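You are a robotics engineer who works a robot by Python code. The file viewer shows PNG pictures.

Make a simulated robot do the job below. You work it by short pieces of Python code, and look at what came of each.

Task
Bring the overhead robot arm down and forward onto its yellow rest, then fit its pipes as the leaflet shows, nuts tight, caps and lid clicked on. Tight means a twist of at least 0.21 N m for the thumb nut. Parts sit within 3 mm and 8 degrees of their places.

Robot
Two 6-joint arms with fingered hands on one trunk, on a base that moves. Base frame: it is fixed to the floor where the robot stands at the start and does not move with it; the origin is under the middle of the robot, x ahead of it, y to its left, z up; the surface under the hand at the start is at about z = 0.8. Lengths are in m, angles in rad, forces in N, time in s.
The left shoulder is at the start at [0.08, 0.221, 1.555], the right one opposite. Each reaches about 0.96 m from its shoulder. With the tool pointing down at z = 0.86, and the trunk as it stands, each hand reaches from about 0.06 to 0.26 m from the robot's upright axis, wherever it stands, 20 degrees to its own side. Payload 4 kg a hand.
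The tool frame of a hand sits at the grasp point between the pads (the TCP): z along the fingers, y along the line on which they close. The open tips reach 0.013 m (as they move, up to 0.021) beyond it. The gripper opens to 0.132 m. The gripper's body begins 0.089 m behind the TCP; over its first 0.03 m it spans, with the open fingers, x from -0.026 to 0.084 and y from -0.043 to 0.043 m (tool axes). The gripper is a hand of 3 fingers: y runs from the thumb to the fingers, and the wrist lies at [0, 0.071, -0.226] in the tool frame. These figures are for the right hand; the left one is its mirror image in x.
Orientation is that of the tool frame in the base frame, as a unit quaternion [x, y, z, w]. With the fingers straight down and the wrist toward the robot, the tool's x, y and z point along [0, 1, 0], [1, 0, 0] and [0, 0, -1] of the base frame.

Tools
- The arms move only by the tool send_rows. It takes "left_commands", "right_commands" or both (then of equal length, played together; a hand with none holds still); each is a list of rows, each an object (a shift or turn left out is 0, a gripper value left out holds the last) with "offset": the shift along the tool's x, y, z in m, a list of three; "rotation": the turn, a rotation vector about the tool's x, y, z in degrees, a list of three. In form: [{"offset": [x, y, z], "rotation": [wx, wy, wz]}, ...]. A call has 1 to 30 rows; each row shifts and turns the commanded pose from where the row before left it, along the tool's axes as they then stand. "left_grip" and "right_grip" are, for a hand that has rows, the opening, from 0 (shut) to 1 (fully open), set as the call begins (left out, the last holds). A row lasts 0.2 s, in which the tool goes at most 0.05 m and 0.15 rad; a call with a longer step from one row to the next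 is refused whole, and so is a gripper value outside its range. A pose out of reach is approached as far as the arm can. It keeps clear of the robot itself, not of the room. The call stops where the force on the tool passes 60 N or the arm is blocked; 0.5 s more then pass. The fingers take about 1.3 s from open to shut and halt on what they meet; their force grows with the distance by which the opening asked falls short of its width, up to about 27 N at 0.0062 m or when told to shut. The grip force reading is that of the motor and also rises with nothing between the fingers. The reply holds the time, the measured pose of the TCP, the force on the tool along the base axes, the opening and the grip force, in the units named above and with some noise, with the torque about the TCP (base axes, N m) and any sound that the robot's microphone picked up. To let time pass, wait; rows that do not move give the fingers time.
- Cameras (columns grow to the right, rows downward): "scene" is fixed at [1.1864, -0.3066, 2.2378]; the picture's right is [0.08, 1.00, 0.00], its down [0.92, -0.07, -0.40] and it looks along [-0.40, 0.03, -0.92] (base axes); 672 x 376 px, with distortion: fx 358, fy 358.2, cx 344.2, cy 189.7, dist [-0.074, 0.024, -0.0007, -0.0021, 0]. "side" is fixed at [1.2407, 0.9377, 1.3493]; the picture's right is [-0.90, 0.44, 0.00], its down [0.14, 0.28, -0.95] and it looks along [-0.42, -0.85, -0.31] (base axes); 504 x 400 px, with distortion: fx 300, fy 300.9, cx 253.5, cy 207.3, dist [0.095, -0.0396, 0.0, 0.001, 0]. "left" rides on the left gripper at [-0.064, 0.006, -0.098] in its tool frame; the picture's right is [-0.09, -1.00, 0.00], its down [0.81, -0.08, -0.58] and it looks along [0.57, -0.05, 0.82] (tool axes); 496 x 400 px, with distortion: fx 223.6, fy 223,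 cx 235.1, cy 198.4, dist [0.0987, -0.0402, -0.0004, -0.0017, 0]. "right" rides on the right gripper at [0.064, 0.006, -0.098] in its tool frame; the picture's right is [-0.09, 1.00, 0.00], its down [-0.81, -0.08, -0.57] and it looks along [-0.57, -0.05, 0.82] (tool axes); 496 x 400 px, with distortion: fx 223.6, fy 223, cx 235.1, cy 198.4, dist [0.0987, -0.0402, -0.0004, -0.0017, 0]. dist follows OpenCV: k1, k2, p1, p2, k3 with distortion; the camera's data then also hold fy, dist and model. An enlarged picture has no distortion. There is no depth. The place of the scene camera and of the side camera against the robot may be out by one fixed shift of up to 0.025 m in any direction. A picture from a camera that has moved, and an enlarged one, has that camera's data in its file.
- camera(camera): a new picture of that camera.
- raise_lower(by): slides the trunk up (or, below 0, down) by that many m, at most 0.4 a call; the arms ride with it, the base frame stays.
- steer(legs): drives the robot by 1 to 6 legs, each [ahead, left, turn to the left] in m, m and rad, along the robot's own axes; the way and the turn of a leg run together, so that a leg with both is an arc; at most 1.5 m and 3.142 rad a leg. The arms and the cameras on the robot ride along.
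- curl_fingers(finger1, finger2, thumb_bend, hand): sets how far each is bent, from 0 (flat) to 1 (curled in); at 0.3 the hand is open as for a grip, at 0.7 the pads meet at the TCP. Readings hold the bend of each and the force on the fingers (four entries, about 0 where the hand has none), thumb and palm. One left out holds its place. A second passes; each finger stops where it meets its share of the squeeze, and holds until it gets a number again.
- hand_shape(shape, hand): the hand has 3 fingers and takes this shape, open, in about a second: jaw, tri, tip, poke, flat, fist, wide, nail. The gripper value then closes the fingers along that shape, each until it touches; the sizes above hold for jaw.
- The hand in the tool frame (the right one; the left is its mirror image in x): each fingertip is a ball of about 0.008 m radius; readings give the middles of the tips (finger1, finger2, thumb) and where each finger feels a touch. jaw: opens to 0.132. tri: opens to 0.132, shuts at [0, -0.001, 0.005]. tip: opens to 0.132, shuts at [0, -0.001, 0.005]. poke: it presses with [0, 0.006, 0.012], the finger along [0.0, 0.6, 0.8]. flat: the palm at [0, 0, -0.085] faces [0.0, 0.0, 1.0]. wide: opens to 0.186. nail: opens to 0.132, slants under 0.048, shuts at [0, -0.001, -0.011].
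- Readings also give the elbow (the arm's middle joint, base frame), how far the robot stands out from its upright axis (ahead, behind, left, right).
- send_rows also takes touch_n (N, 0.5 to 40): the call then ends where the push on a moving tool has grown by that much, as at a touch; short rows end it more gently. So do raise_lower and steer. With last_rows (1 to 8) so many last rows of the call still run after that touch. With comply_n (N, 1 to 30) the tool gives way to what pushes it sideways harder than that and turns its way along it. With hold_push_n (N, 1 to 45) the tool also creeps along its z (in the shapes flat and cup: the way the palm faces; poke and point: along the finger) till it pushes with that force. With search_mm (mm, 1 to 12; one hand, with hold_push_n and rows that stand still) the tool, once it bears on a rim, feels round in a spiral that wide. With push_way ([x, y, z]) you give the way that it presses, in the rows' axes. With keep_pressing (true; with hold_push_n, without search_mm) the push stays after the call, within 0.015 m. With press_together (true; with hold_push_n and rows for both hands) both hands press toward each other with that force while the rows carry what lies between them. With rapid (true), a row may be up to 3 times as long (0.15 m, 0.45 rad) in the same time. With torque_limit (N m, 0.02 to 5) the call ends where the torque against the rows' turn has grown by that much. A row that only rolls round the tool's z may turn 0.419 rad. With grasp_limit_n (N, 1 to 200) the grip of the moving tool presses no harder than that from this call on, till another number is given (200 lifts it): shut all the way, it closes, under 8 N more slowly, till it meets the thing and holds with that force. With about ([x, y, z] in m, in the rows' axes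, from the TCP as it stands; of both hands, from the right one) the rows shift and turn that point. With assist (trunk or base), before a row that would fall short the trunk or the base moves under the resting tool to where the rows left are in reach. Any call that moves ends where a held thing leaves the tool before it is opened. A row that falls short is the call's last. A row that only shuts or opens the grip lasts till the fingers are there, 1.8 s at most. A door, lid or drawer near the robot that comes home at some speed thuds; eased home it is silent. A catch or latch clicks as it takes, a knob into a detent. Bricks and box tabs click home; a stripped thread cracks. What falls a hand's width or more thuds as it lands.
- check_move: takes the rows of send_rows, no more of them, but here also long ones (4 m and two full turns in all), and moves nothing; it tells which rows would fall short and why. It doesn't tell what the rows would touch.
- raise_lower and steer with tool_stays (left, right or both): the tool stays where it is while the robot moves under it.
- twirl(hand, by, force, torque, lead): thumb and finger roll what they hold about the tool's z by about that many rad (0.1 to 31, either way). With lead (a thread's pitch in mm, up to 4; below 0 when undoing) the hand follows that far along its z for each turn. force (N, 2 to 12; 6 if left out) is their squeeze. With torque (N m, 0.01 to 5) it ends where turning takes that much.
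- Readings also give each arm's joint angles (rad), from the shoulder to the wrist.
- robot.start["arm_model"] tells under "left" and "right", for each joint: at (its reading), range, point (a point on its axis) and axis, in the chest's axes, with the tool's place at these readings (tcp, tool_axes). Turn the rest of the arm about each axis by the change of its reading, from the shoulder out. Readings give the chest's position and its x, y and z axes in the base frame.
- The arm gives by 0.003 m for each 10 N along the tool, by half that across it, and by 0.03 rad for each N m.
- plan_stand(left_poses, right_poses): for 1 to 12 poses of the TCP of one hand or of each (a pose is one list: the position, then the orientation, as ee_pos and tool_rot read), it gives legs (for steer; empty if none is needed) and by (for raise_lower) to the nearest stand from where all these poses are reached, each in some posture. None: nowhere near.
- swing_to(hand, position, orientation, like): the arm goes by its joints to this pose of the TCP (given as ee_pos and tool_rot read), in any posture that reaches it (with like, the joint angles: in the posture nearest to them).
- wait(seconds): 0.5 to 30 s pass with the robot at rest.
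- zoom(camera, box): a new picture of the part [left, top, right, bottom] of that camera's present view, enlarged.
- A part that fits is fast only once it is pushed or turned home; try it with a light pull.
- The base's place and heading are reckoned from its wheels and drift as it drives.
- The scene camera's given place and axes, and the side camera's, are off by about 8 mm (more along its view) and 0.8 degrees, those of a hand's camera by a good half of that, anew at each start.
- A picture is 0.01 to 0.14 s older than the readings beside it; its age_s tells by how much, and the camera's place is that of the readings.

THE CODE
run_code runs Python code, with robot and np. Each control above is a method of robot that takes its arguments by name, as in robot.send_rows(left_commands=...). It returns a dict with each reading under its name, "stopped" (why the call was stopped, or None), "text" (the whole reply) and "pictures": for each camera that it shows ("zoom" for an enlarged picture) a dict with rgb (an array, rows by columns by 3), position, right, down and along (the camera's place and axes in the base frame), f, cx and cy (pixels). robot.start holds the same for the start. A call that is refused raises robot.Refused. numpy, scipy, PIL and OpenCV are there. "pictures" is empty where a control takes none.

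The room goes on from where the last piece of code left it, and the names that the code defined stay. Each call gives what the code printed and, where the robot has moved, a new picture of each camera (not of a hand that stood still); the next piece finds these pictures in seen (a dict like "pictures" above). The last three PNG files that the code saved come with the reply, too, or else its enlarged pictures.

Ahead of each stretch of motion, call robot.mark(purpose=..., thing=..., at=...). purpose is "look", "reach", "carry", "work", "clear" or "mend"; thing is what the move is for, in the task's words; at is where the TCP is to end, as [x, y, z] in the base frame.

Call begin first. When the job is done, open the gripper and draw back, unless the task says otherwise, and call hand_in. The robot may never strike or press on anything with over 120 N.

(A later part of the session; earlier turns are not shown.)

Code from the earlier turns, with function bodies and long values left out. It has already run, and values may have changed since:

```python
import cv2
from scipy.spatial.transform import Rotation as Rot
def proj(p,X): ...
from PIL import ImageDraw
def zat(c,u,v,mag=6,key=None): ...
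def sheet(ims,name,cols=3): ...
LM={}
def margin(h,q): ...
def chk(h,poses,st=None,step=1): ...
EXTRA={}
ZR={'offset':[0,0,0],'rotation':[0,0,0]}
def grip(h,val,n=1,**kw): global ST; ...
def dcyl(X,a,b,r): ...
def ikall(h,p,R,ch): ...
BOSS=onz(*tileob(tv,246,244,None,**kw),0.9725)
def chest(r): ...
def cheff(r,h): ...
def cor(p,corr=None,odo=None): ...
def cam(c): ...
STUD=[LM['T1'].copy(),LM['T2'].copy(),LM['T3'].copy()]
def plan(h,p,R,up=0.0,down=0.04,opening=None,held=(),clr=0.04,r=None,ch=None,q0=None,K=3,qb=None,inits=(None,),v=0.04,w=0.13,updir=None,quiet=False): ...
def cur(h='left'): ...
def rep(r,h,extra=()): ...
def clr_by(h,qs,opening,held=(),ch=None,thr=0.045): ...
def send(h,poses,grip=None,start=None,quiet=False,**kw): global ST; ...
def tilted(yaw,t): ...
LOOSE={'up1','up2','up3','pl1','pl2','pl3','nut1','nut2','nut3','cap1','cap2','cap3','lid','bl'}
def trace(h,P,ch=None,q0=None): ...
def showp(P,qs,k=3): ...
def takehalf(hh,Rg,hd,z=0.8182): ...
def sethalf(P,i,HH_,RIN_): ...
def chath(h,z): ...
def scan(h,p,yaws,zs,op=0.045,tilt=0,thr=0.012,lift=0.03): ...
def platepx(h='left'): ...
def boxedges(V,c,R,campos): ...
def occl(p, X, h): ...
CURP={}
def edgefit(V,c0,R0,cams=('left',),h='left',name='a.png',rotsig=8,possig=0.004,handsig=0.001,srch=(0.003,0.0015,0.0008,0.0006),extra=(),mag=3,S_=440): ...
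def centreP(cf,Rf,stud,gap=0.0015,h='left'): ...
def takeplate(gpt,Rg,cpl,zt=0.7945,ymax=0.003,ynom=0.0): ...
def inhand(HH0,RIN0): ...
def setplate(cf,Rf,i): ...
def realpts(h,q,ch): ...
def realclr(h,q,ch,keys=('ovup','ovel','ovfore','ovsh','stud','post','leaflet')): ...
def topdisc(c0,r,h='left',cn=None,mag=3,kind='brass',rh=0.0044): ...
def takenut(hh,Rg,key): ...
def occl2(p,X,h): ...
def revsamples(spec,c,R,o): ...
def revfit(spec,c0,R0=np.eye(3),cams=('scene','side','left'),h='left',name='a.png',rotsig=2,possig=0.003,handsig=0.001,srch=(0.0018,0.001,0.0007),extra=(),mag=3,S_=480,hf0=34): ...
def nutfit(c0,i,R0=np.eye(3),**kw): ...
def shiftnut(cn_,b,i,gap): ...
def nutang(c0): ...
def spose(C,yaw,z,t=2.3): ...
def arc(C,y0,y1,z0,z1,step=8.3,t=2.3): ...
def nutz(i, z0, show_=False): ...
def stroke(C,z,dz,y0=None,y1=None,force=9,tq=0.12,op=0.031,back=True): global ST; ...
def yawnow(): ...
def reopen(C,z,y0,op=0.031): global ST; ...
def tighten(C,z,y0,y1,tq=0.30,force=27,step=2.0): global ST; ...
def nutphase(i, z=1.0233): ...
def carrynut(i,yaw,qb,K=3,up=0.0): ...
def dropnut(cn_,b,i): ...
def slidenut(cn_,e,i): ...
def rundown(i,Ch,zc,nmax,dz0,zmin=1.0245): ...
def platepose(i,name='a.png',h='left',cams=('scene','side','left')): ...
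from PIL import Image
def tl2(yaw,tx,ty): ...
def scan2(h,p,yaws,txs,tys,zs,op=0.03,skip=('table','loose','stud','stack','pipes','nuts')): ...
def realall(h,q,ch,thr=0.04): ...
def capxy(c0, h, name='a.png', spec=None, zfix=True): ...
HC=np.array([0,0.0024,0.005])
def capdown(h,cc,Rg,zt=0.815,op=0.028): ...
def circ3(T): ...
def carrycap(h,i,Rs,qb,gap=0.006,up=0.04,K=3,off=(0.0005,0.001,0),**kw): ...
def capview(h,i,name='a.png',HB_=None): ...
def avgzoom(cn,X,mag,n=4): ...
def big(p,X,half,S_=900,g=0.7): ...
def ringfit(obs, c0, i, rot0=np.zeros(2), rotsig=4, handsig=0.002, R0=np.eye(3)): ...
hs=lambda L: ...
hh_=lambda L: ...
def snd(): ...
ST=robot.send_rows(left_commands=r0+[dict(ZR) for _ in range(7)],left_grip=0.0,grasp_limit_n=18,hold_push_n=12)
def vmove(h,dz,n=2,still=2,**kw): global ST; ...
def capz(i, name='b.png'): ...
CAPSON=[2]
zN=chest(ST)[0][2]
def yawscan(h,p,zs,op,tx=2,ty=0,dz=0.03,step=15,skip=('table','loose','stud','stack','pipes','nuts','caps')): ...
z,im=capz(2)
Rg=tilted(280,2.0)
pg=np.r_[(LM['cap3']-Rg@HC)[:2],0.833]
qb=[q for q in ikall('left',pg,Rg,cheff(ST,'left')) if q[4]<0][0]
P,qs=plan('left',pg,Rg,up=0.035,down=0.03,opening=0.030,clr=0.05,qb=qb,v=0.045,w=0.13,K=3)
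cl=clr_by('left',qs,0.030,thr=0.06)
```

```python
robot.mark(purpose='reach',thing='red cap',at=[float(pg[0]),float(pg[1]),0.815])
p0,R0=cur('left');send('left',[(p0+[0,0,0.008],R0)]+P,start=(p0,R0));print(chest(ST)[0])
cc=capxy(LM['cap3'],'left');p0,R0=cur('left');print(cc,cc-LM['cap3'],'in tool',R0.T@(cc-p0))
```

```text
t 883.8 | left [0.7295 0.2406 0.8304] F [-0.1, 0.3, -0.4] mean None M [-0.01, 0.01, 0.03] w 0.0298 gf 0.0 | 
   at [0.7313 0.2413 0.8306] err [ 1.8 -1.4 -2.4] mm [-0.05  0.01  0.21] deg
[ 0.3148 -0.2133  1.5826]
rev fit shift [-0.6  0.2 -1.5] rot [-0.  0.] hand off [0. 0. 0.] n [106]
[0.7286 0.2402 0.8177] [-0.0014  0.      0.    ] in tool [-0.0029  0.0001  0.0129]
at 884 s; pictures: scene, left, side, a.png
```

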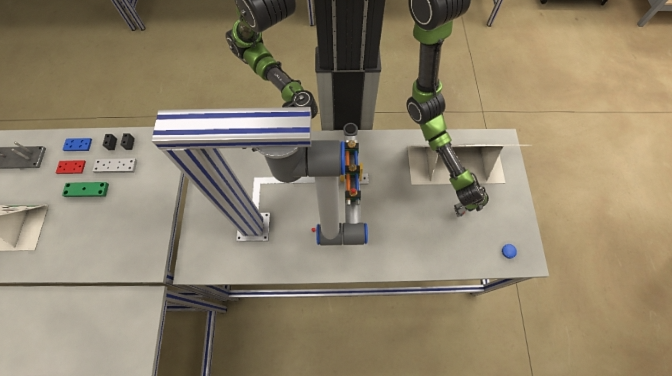

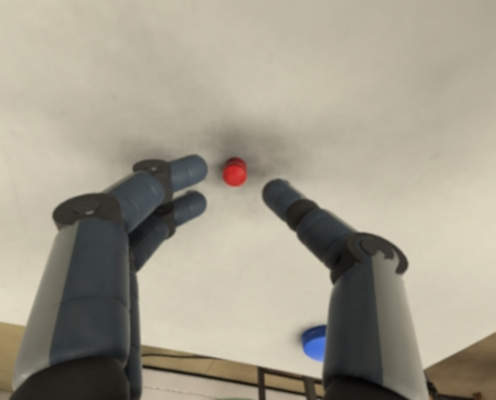

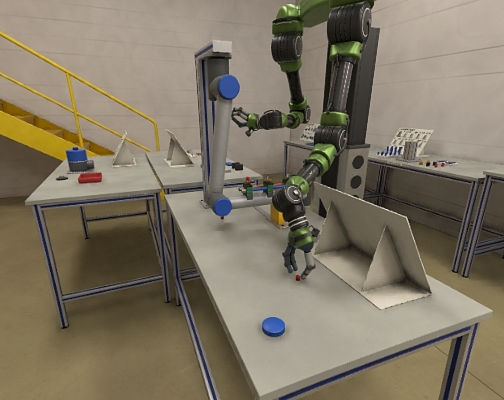

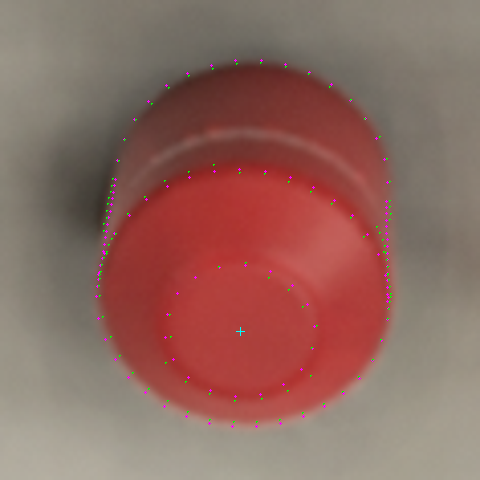

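```python
HC=np.array([-0.0018,0.0028,0.005])
cc=capdown('left',cc,Rg,op=0.030)
```

```text
t 885.8 | left [0.7279 0.2445 0.8151] F [-0.9, 1.0, -0.1] mean None M [0.0, 0.0, 0.02] w 0.0298 gf 0.0 | stopped in row 7 (left hand): the force on the tool changed by as much as was asked; the commanded pose now lies on the row's line, as far along as the tool got
   at [0.7274 0.2449 0.8159] err [-2.5  1.5  4.9] mm [ 0.07  0.06 -0.36] deg
rev fit shift [-0.5  0.5 -0.9] rot [-0.  0.] hand off [0. 0. 0.] n [104]
tips [[0.7196, 0.2209, 0.8127], [0.7428, 0.2237, 0.8117], [0.7231, 0.2687, 0.8108]]
cap in tool [-0.0005  0.0041  0.0043] tip heights [11.3 10.3  9.4]
at 886 s; pictures: scene, left, side, a.png, b.png
```

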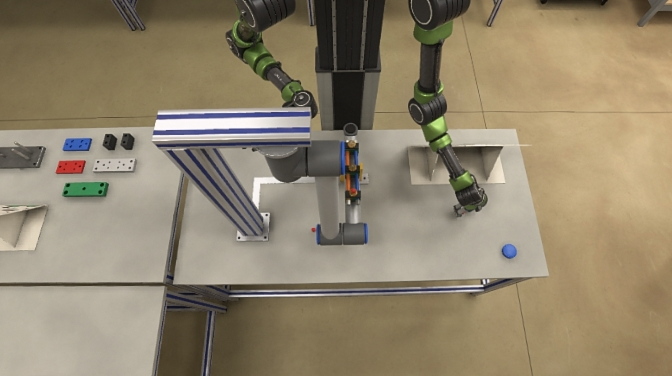

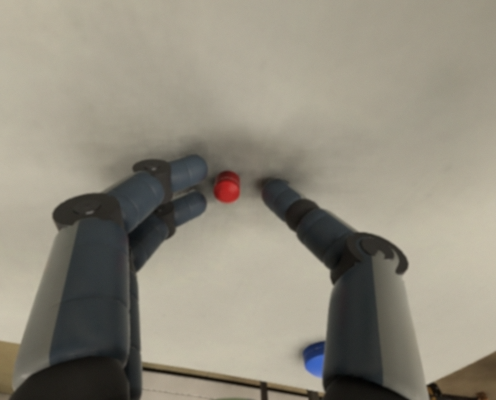

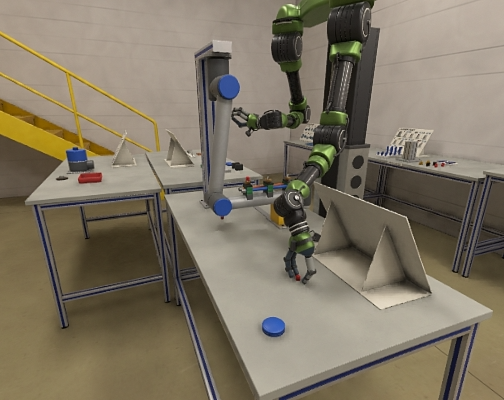

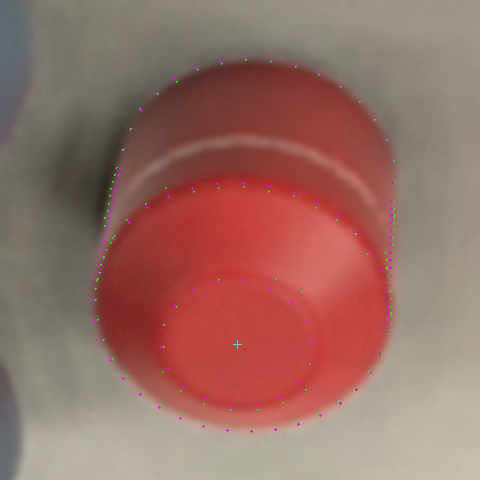

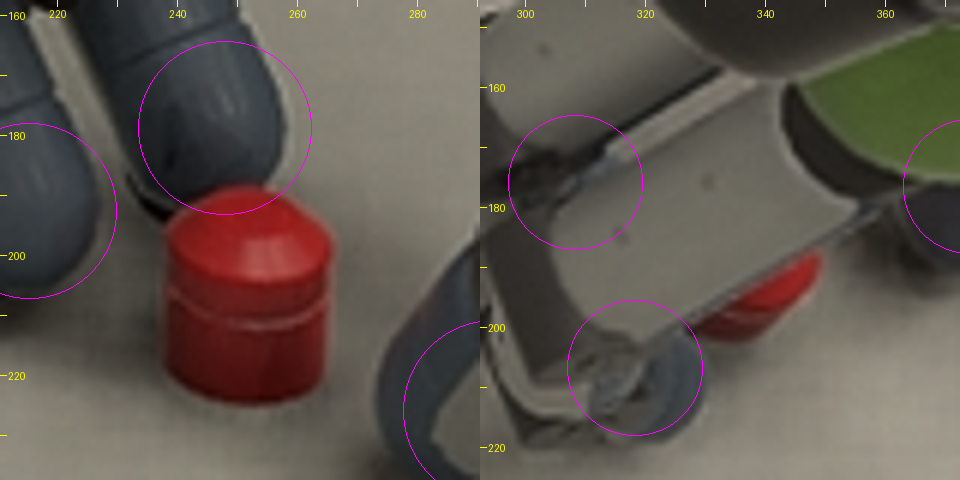

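```python
grip('left',0,n=2,grasp_limit_n=7);print(ST.get('left_touch'));print(circ3(ST['left_touch']),circ3(ST['left_fingertips']))
p1,R1=cur('left');m=p1+R1@[0,0.004,0.005]
sheet([big(avgzoom('side',m,6,2),m,30),big(avgzoom('left',m,4,1),m,150)],'a.png',2)
```

```text
t 887.8 | left [0.7277 0.2444 0.8154] F [-1.4, -0.1, -0.8] mean [0.18, -0.08, 0.18] M [-0.01, -0.03, -0.01] w 0.003 gf 4.6 ('finger forces', [4.7, 1.5, 0.1, 0.1, 4.8, 0.1]) ('fingertips', [[-0.0119, 0.0124, 0.006], [0.0119, 0.0081, 0.0047], [0.0, -0.0094, 0.004]]) | 
[[-0.0075, 0.0092, 0.0054], [0.0073, 0.0081, 0.0043], [-0.0011, -0.0021, 0.0038]]
(array([-0.0003,  0.0058]), np.float64(0.007948418830743634)) (array([-0.0011,  0.0041]), np.float64(0.013590748099911247))
at 888 s; pictures: scene, left, side, a.png
```

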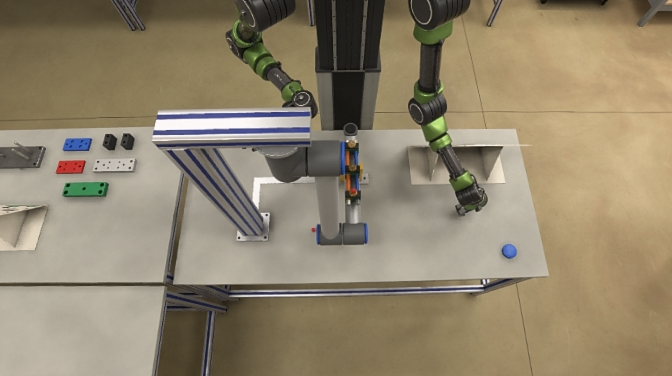

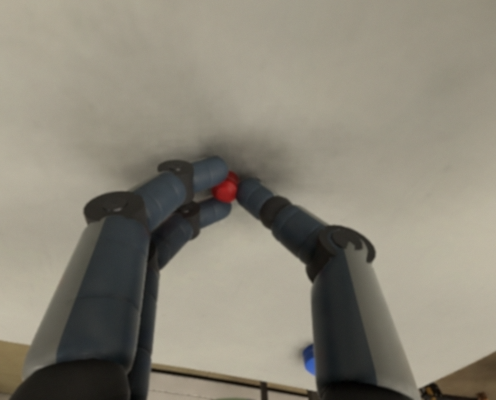

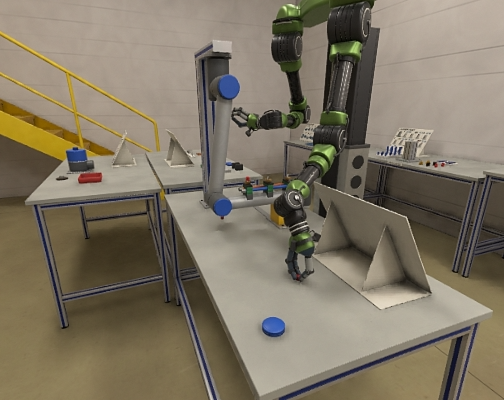

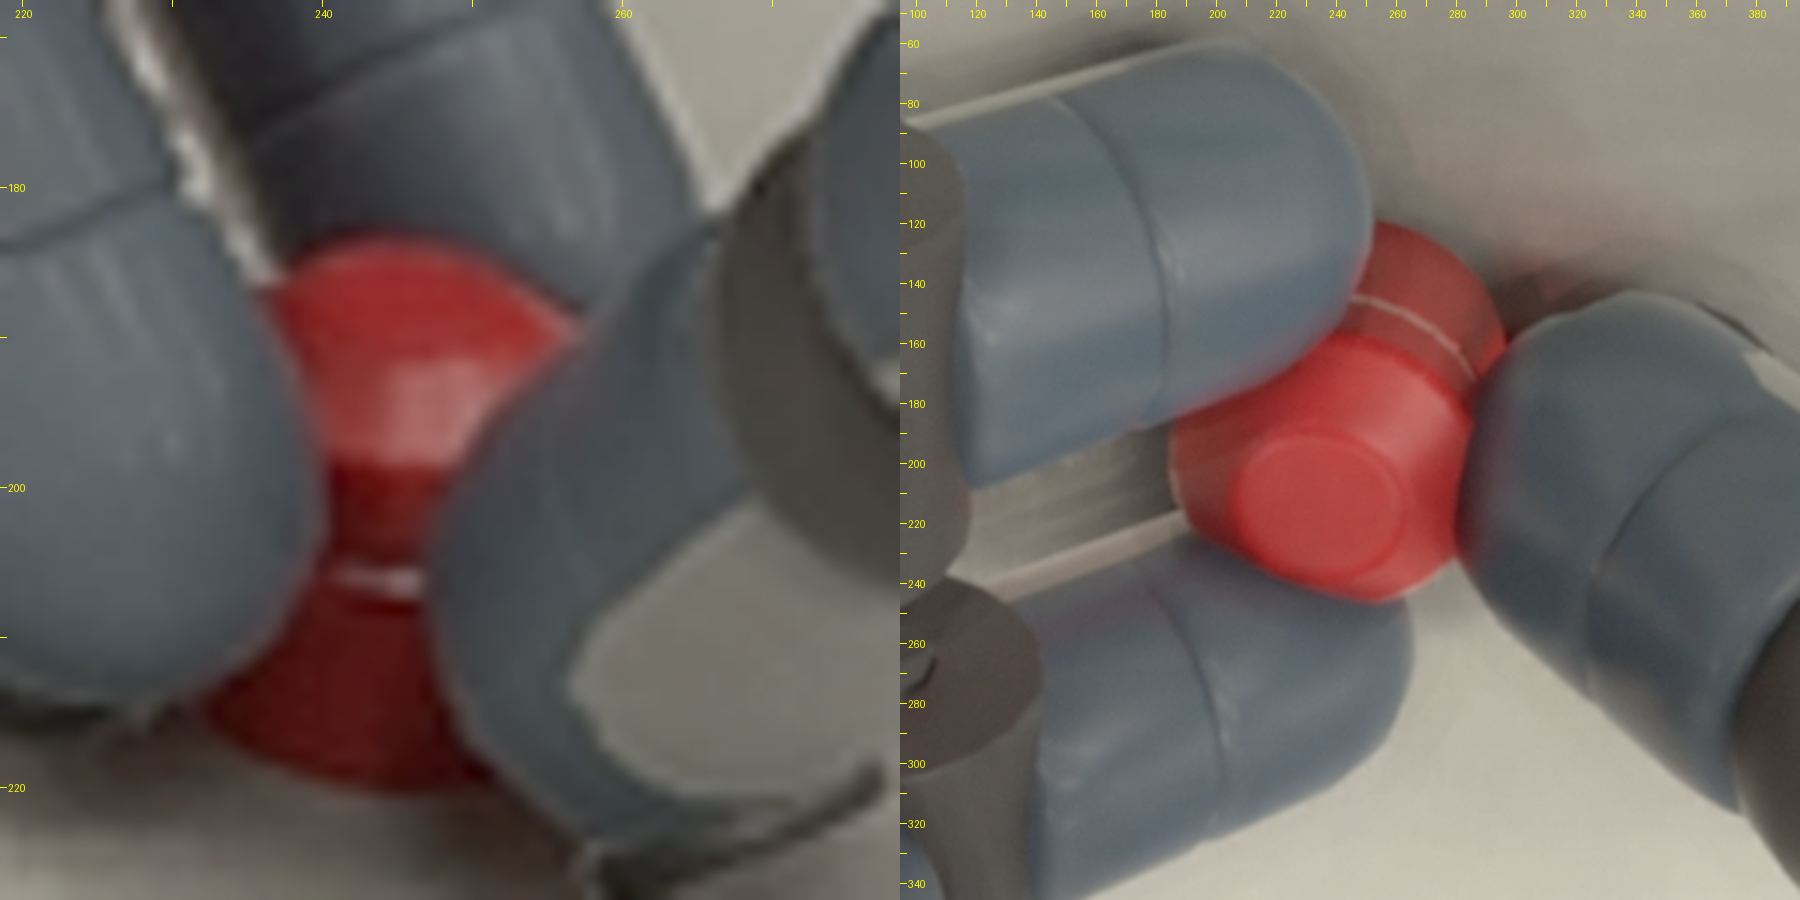

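```python
LOOSE.discard('cap3')
p1,R1=cur('left');CURP['left']=(p1,R1)
def captop(h,c0,name='b.png'):
    # top disc of a held cap, hand camera
    C=cor(cam(h));p=cor(zat(h,*proj(C,c0)[0],4));g=np.arange(-90,91)*0.0001
    X=np.stack(np.broadcast_arrays(c0[0]+g[:,None],c0[1]+g[None,:],c0[2]),-1);uv=proj(p,X.reshape(-1,3)).reshape(181,181,2).astype(np.float32)
    I=cv2.remap(p['rgb'],uv[...,0],uv[...,1],cv2.INTER_CUBIC);G=cv2.GaussianBlur(I.astype(np.float32),(0,0),1.2);gx=cv2.Sobel(G,-1,1,0);gy=cv2.Sobel(G,-1,0,1);red=(G[...,0]-G[...,2]>40).astype(np.uint8);red=cv2.erode(red,np.ones((7,7)))
    an=np.linspace(0,2*np.pi,72,endpoint=False);best=(0,)
    for r in(34,36,38):
        for i in range(50,131):
            for j in range(50,131):
                yy=(i+r*np.sin(an)).round().astype(int);xx=(j+r*np.cos(an)).round().astype(int)
                s=(np.minimum(np.linalg.norm(gx[yy,xx]*np.cos(an)[:,None]+gy[yy,xx]*np.sin(an)[:,None],axis=1),14)*red[yy,xx]).sum()
                if s>best[0]:best=(s,i,j,r)
    _,i,j,r=best;im=Image.fromarray(I).resize((543,543),Image.BICUBIC);d=ImageDraw.Draw(im);d.ellipse([3*(j-r)+1,3*(i-r)+1,3*(j+r)+1,3*(i+r)+1],outline='cyan');im.save(name)
    return np.array([c0[0]+g[i],c0[1]+g[j],c0[2]])
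ct=captop('left',np.r_[(p1+R1@[0,0.004,0])[:2],0.8177]);print(ct-LM['cap3'],R1.T@(ct-p1),R1.T@(ct-[0,0,0.016]-p1))
HB=np.array([-0.0005,0.0052,0.0135])
Rs=tilted(177,2.0);qb=[q for q in ikall('left',STUD[0]+[0,0,0.02],Rs,cheff(ST,'left')) if q[4]<0][0]
P=carrycap('left',0,Rs,qb,gap=0.007,up=0.04,off=(0,0,0));print(chk('left',P))
```

```text
[-0.0029 -0.0009 -0.    ] [-0.0011  0.0055 -0.0013] [-0.001   0.0049  0.0147]
rows 19 len 0.586 free (0.019, 40, 'held', 'stud') all (0.005, 18, 'held', 'stud') margin [0.49 0.66 0.16 2.15 0.27 0.99] |j6|min 1.11 qend [-1.38 -0.43  2.29 -0.65 -1.68 -1.89] zmax 1.087
{'table': (0.019, 0, 'held'), 'leaflet': (0.045, 7, 'cam'), 'stud': (0.005, 18, 'held'), 'stack': (0.03, 18, 'held'), 'nuts': (0.016, 18, 'held'), 'column': (0.041, 6, 'elbow')}
   [0.728 0.244 0.836] [ 0.56  0.08  1.16 -0.71 -1.11 -1.62] tilt 2 yaw -80
   [0.724 0.231 0.866] [ 0.52  0.01  1.33 -0.69 -1.19 -1.7 ] tilt 1 yaw -83
   [0.716 0.197 0.88 ] [ 0.44 -0.06  1.45 -0.7  -1.24 -1.75] tilt 2 yaw -88
   [0.704 0.165 0.899] [ 0.35 -0.14  1.58 -0.7  -1.29 -1.8 ] tilt 3 yaw -94
   [0.692 0.135 0.918] [ 0.25 -0.21  1.7  -0.71 -1.33 -1.85] tilt 5 yaw -100
   [0.68  0.103 0.936] [ 0.14 -0.27  1.8  -0.71 -1.38 -1.88] tilt 6 yaw -106
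   [0.667 0.072 0.954] [ 0.02 -0.32  1.9  -0.71 -1.43 -1.91] tilt 7 yaw -112
   [0.655 0.041 0.973] [-0.11 -0.37  1.98 -0.71 -1.48 -1.94] tilt 7 yaw -119
   [0.642 0.011 0.993] [-0.24 -0.41  2.07 -0.71 -1.53 -1.96] tilt 7 yaw -125
   [ 0.63  -0.017  1.015] [-0.37 -0.44  2.16 -0.7  -1.59 -1.98] tilt 7 yaw -131
   [ 0.616 -0.044  1.039] [-0.49 -0.47  2.25 -0.69 -1.64 -1.99] tilt 6 yaw -138
   [ 0.602 -0.069  1.06 ] [-0.62 -0.48  2.32 -0.67 -1.68 -2.01] tilt 5 yaw -144
   [ 0.587 -0.094  1.076] [-0.75 -0.49  2.38 -0.66 -1.71 -2.01] tilt 4 yaw -151
   [ 0.572 -0.118  1.085] [-0.87 -0.49  2.41 -0.66 -1.73 -2.  ] tilt 3 yaw -157
   [ 0.557 -0.143  1.087] [-1.   -0.48  2.41 -0.65 -1.74 -1.99] tilt 3 yaw -164
   [ 0.539 -0.169  1.083] [-1.13 -0.47  2.39 -0.65 -1.74 -1.97] tilt 3 yaw -170
   [ 0.519 -0.194  1.078] [-1.26 -0.45  2.36 -0.65 -1.73 -1.95] tilt 2 yaw -177
   [ 0.496 -0.216  1.071] [-1.38 -0.43  2.33 -0.66 -1.72 -1.92] tilt 2 yaw 177
   [ 0.496 -0.216  1.055] [-1.38 -0.43  2.29 -0.65 -1.68 -1.89] tilt 2 yaw 177
   [ 0.496 -0.216  1.055] [-1.38 -0.43  2.29 -0.65 -1.68 -1.89] tilt 2 yaw 177
[{}, {}, {}, {}, {}, {}, {}, {}, {}, {}, {}, {}, {}, {}, {}, {}, {}, {}, {}]
every row is in reach
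at 888 s; pictures: scene, side, b.png
```

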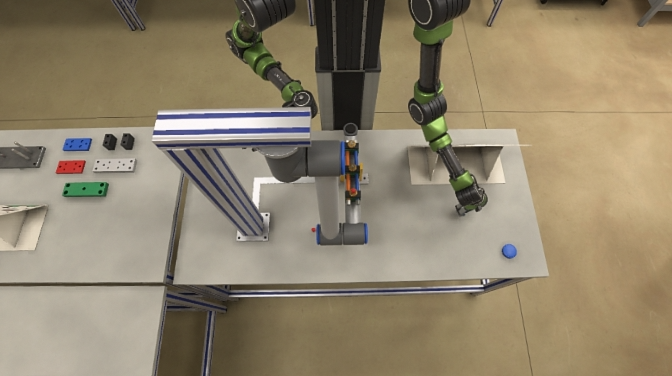

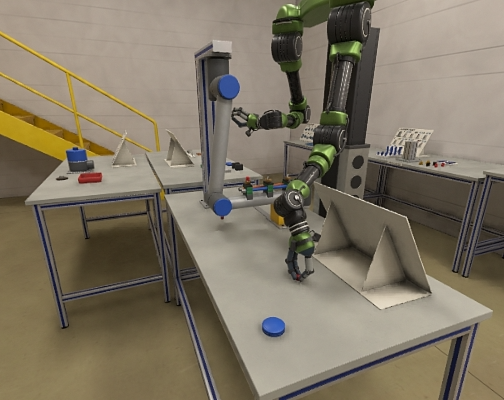

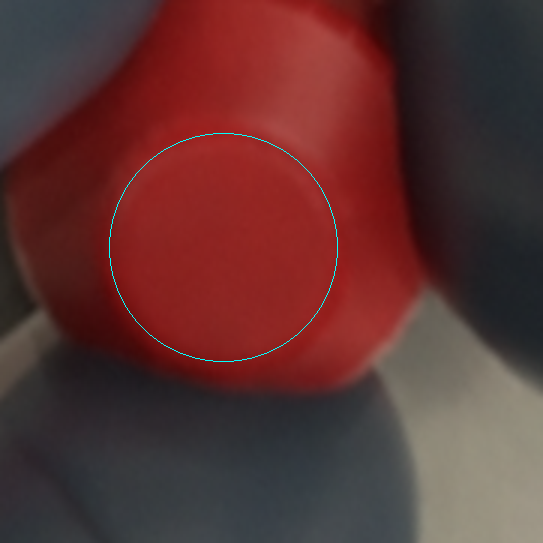

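```python
robot.mark(purpose='carry',thing='red cap',at=[float(x) for x in P[-1][0]-[0,0,0.015]])
p0,R0=cur('left');send('left',[(p0+[0,0,0.005],R0)]+P,start=(p0,R0));print(ST['left_finger forces'],ST['left_touch'],circ3(ST['left_touch']),snd())
HB=np.array([-0.0005,0.005,0.0135]);capview('left',0,name='b.png')
p,R=cur('left');b=p+R@HB;m=(b+STUD[0])/2+[0,0,0.002]
pS=avgzoom('side',m,6);pH=avgzoom('left',m,4,1);sheet([big(pS,m,30),big(pH,m,150)],'a.png',2);print(proj(pS,m),proj(pH,m))
```

```text
t 892.4 | left [ 0.4969 -0.2151  1.0565] F [0.1, -0.8, 1.0] mean None M [-0.02, -0.04, 0.01] w 0.0024 gf 4.6 | 
   at [ 0.4969 -0.2161  1.0571] err [ 1.1 -0.2  1.7] mm [-0.32 -0.17  0.2 ] deg
[4.1, 2.6, 0.0, 0.0, 3.9, 0.0] [[-0.0057, 0.0093, 0.0052], [0.0072, 0.0079, 0.0065], [0.0003, -0.0021, 0.0046]] (array([0.0004, 0.0052]), np.float64(0.007323366475438508)) []
model bottom - tip [ 1.3 -0.3  8.6]
[[250.4598 196.3526]] [[245.7136 197.119 ]]
at 892 s; pictures: scene, left, side, b.png, a.png
```

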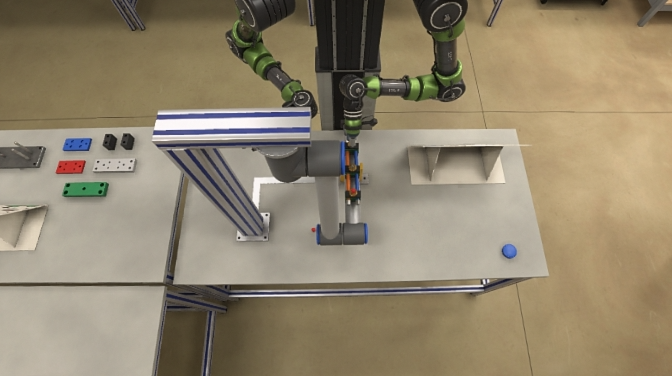

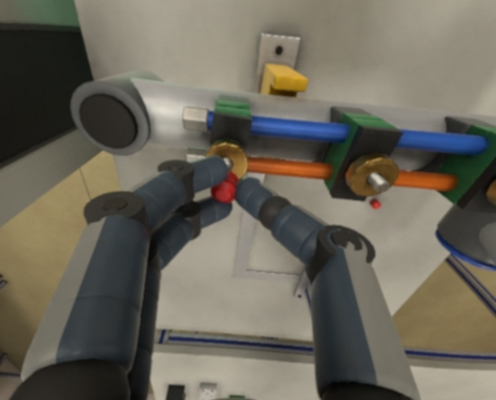

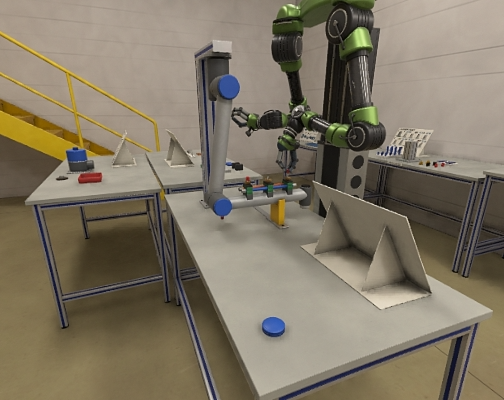

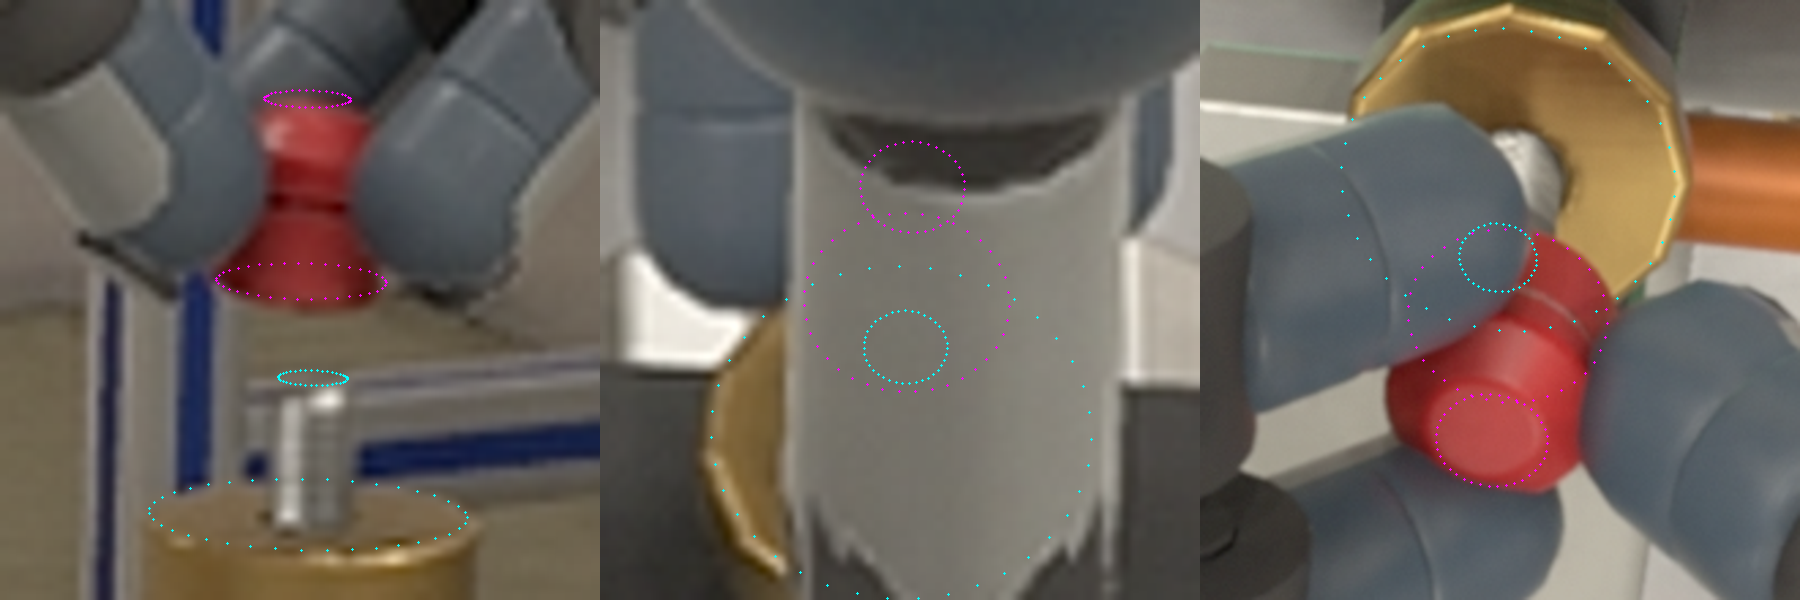

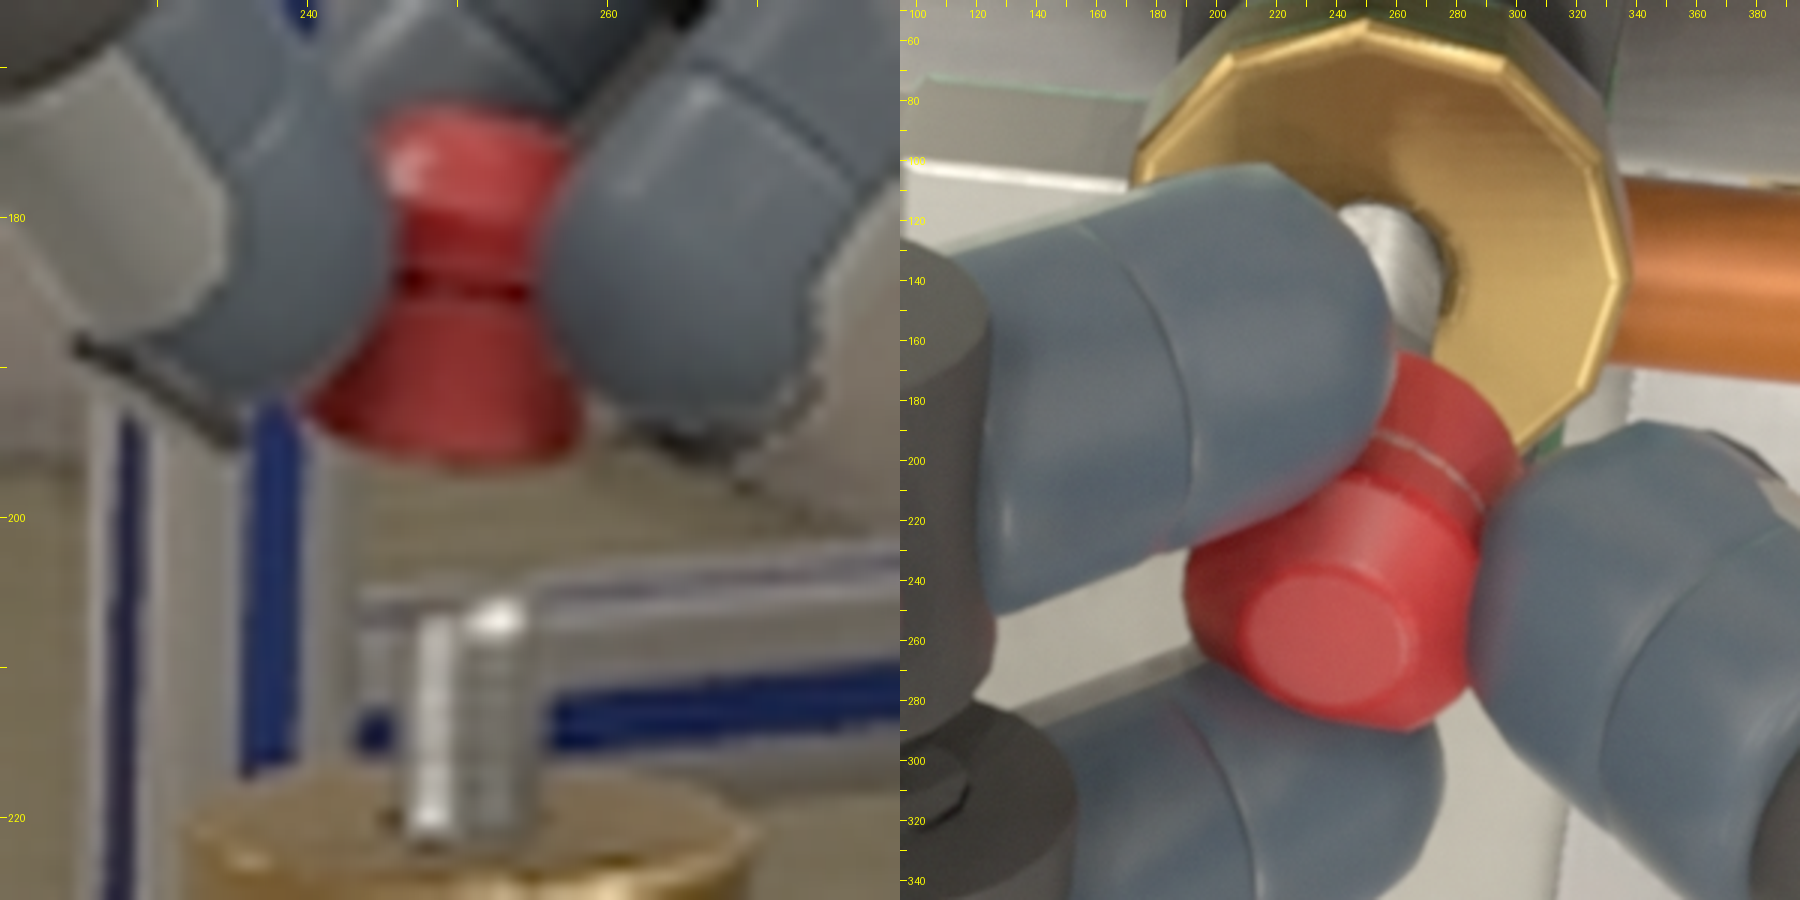

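```python
hs=lambda L:[np.array([240+(x-307)/15,180+(y-217)/15]) for x,y in L];hh_=lambda L:[np.array([100+(x-916)/3,60+(y-40)/3]) for x,y in L]
obs=[(pH,1,'cap',0.0037,0,hh_([(1243,630),(1410,642),(1320,566),(1330,708),(1265,585),(1385,690)])),
(pH,1,'cap',0.00735,0.003,hh_([(1184,590),(1195,630),(1408,732),(1450,712),(1468,690),(1400,483),(1450,513),(1478,555)])),
(pH,1,'cap',0.00735,0.016,hh_([(1400,351),(1450,372),(1490,408),(1515,455)])),
(pH,1,'fix',0.0141,0.0126,hh_([(1368,18),(1230,55),(1138,150),(1505,60),(1603,160),(1630,280),(1593,393)])),
(pS,0,'cap',0.00735,0.016,hs([(305,414),(350,445),(420,466),(480,470),(540,463),(580,440)])),
(pS,0,'cap',0.0037,0,hs([(440,105),(490,108),(530,117)])),
(pS,0,'cap',0.00735,0.003,hs([(420,205),(470,213),(510,215)])),
(pS,0,'fix',0.0139,0.0126,hs([(188,828),(760,830),(480,880),(350,772),(620,775)]))]
cC,RC,bC=ringfit(obs,b+[0,0,0.0155],0,rotsig=6);p,R=cur('left');print('in tool',R.T@(bC-p),R.T@RC[:,2])
```

```text
bottom - tip [ 1.1 -2.1  7.7] axis [-0.066  0.066  0.996] hand off [0.7 2.1 1.8] sd [ 0.2  0.3  0.2 14.8 13.4  0.2  0.4  0.9] res [-0.5 -0.3 -0.2  0.4 -0.4  0.5  1.4  2.4  0.1 -0.6  0.1  0.7 -0.   0.6  0.3  0.3  0.2 -0.2 -0.6 -0.7 -1.8  0.7  0.3 -0.9 -3.   1.4  0.3 -0.6 -0.5  0.2 -0.2
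 -0.2 -0.2 -0.3  0.2  0.1  0.3 -0.8 -3.   0.7  0.7 -0.4]
in tool [0.0014 0.0051 0.0145] [-0.0578  0.101  -0.9932]
at 892 s; pictures: none, as the robot has not moved
```

```python
def capon(h,i,bC,RC,frac=0.85,touch=3):
    global HB
    p,R=cur(h);HB=R.T@(bC-p);e=bC-STUD[i];ax=np.cross(RC[:,2],[0,0,1]);dR=Rot.from_rotvec(frac*ax).as_matrix();R1=dR@R
    bt=np.r_[STUD[i][:2],bC[2]];n=int(np.ceil((e[2]+0.0105-0.003)/0.0022))
    Rm=Rot.from_rotvec(0.5*frac*ax).as_matrix()@R
    P=[((bC+bt)/2-[0,0,0.0007]-Rm@HB,Rm),(bt-[0,0,0.0016]-R1@HB,R1),(bt-[0,0,0.003]-R1@HB,R1)]+[(bt-[0,0,0.003+0.0022*k]-R1@HB,R1) for k in range(1,n+1)]
    qs=trace(h,P);print('margin',min(margin(h,q).min() for q in qs).round(2))
    send(h,P,start=(p,R),touch_n=touch);p1,R1=cur(h);print('bottom vs tip',((p1+R1@HB-STUD[i])*1000).round(1),ST[h+'_finger forces'],snd());capview(h,i)
capon('left',0,bC,RC)
```

```text
margin 0.28
t 895.0 | left [ 0.4965 -0.2154  1.0417] F [-0.4, -0.2, 0.9] mean None M [-0.02, -0.02, -0.02] w 0.0024 gf 6.5 | stopped in row 10 (left hand): the force on the tool changed by as much as was asked; the commanded pose now lies on the row's line, as far along as the tool got
   at [ 0.4961 -0.2151  1.0418] err [-0.6 -0.3  3.4] mm [ 0.23 -0.15 -0.1 ] deg
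bottom vs tip [-0.5 -0.2 -7.4] [5.6, 4.6, 0.0, 0.1, 4.6, 0.0] []
model bottom - tip [-0.5 -0.2 -7.4]
at 895 s; pictures: scene, left, side, a.png
```

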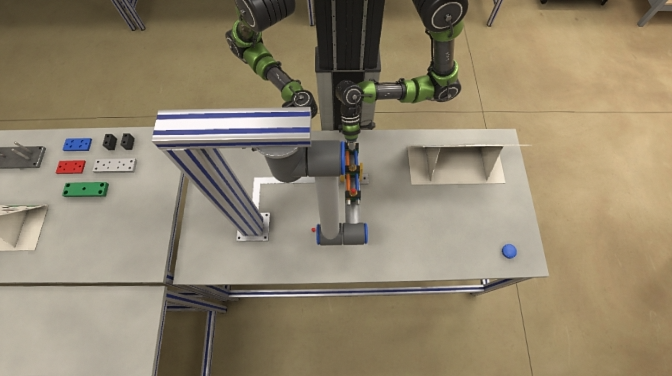

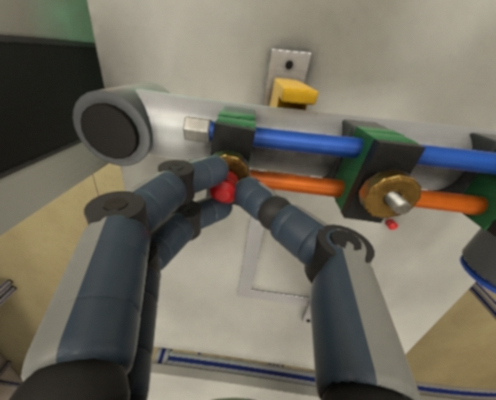

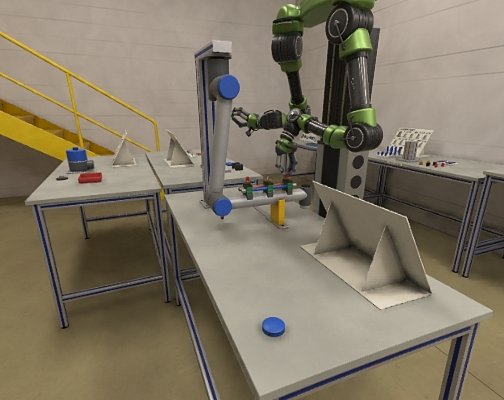

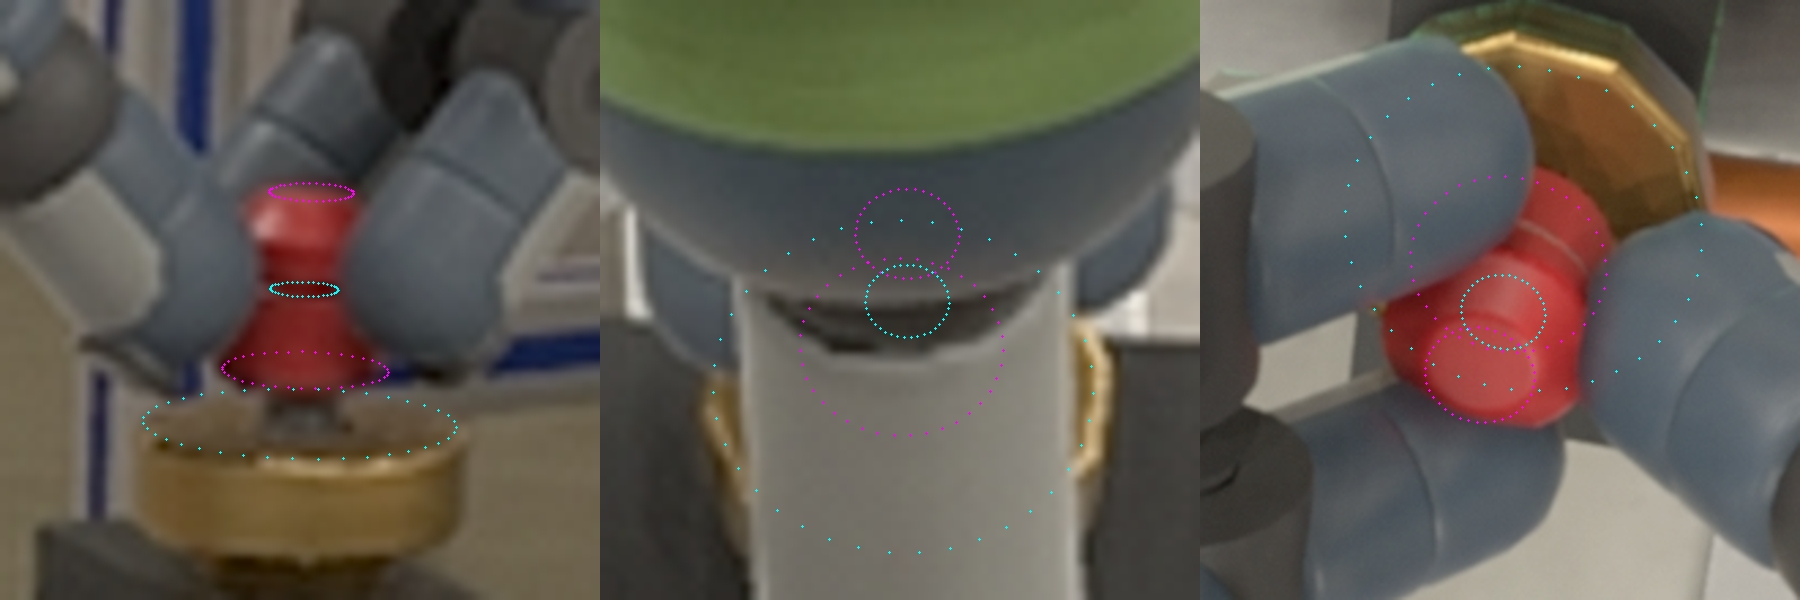

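```python
robot.mark(purpose='work',thing='red cap',at=[0.4962,-0.2151,1.040])
ST=robot.send_rows(left_commands=[dict(ZR) for _ in range(7)],left_grip=0.0,grasp_limit_n=16,hold_push_n=11);rep(ST,'left',('finger forces','fingertips','touch'));print(snd())
z,im=capz(0);print(z);im.save('b.png')
```

```text
t 896.5 | left [ 0.4978 -0.2166  1.0377] F [2.8, 0.4, 9.2] mean [1.77, -0.39, 6.57] M [0.02, 0.07, 0.0] w 0.0034 gf 15.4 ('finger forces', [13.2, 9.4, 0.0, 0.1, 16.0, 0.1]) ('fingertips', [[-0.0119, 0.0109, 0.005], [0.012, 0.0047, 0.003], [0.0003, -0.0055, 0.0024]]) ('touch', [[-0.0074, 0.009, 0.0051], [0.0068, 0.0052, 0.0096], [-0.0008, -0.0006, 0.0025]]) | 
[]
1.0419
at 897 s; pictures: scene, left, side, b.png
```

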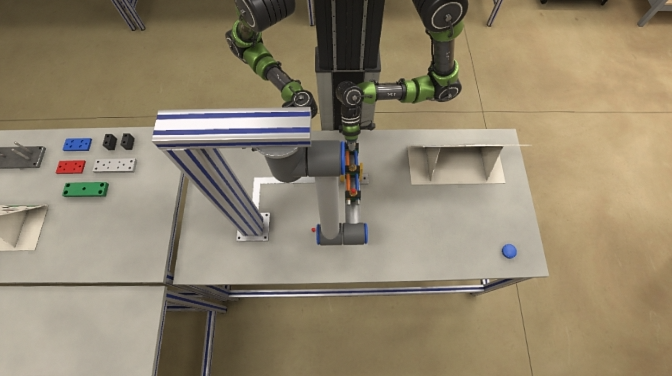

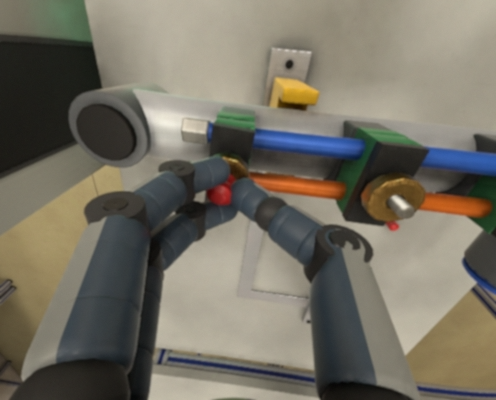

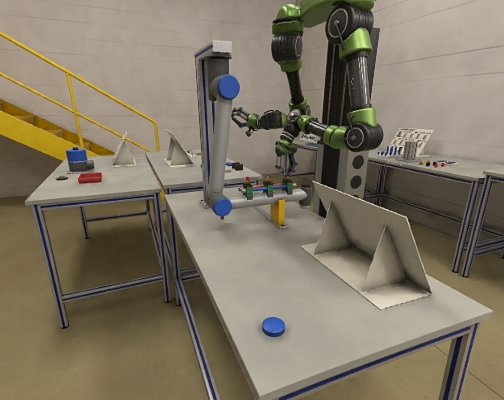

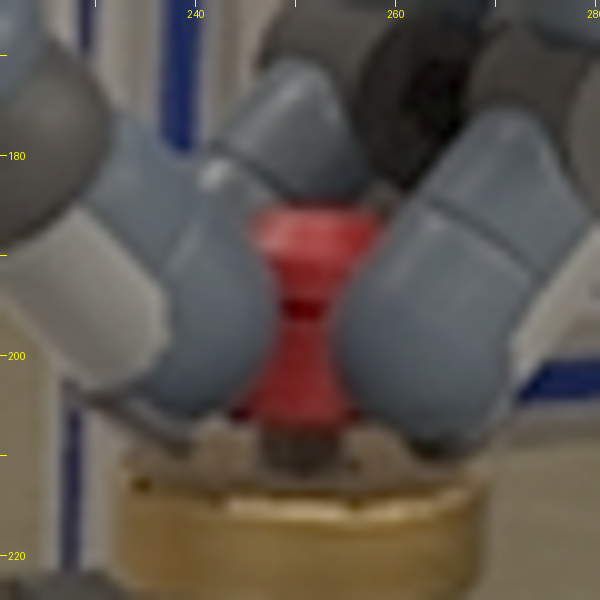

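```python
ST=robot.send_rows(left_commands=[dict(ZR) for _ in range(6)],left_grip=0.0,grasp_limit_n=20,hold_push_n=16);rep(ST,'left',('finger forces','fingertips','touch'));print(snd())
z,im=capz(0);print(z);im.save('b.png')
```

```text
t 898.3 | left [ 0.4969 -0.2162  1.0343] F [4.0, -0.4, 12.8] mean [4.44, 0.19, 13.22] M [-0.01, 0.09, 0.0] w 0.0029 gf 20.5 ('finger forces', [20.2, 14.2, 0.0, 0.0, 20.2, 0.1]) ('fingertips', [[-0.0119, 0.0109, 0.005], [0.012, 0.0008, 0.0019], [0.0001, -0.0044, 0.0012]]) ('touch', [[-0.008, 0.009, 0.0049], [0.0068, 0.0069, 0.0074], [-0.001, 0.0003, 0.002]]) | heard: snap
['heard: snap']
1.0419
at 898 s; pictures: scene, side, b.png
```

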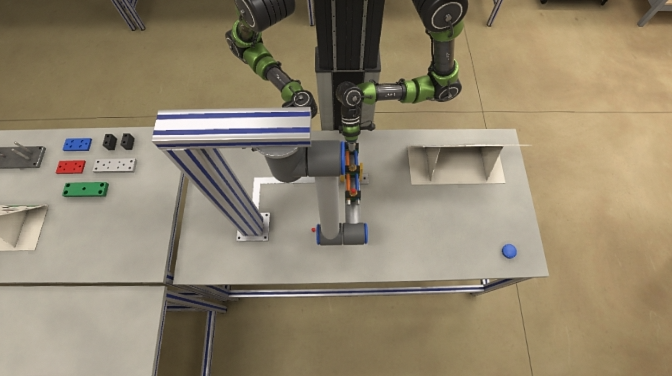

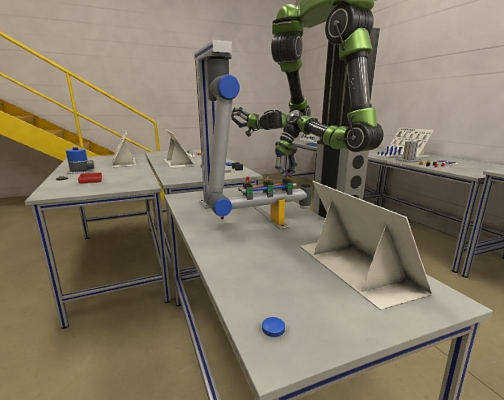

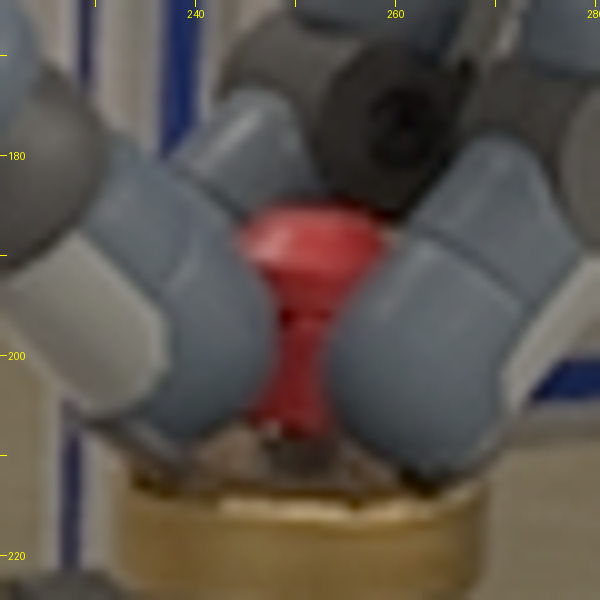

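```python
vmove('left',0.0105,n=10,still=3,touch_n=16.5,left_grip=0.0,grasp_limit_n=14)
z,im=capz(0);print(z);im.save('b.png')
```

```text
t 901.2 | left [ 0.4978 -0.2167  1.0369] F [4.4, -3.1, -6.3] mean [4.59, -2.84, -6.84] M [-0.05, -0.05, -0.04] w 0.0019 gf 14.3 ('finger forces', [16.2, 16.8, 0.0, 0.0, 11.6, 0.0]) | 
   dz 1.9 []
1.0419
at 901 s; pictures: scene, side, b.png
```

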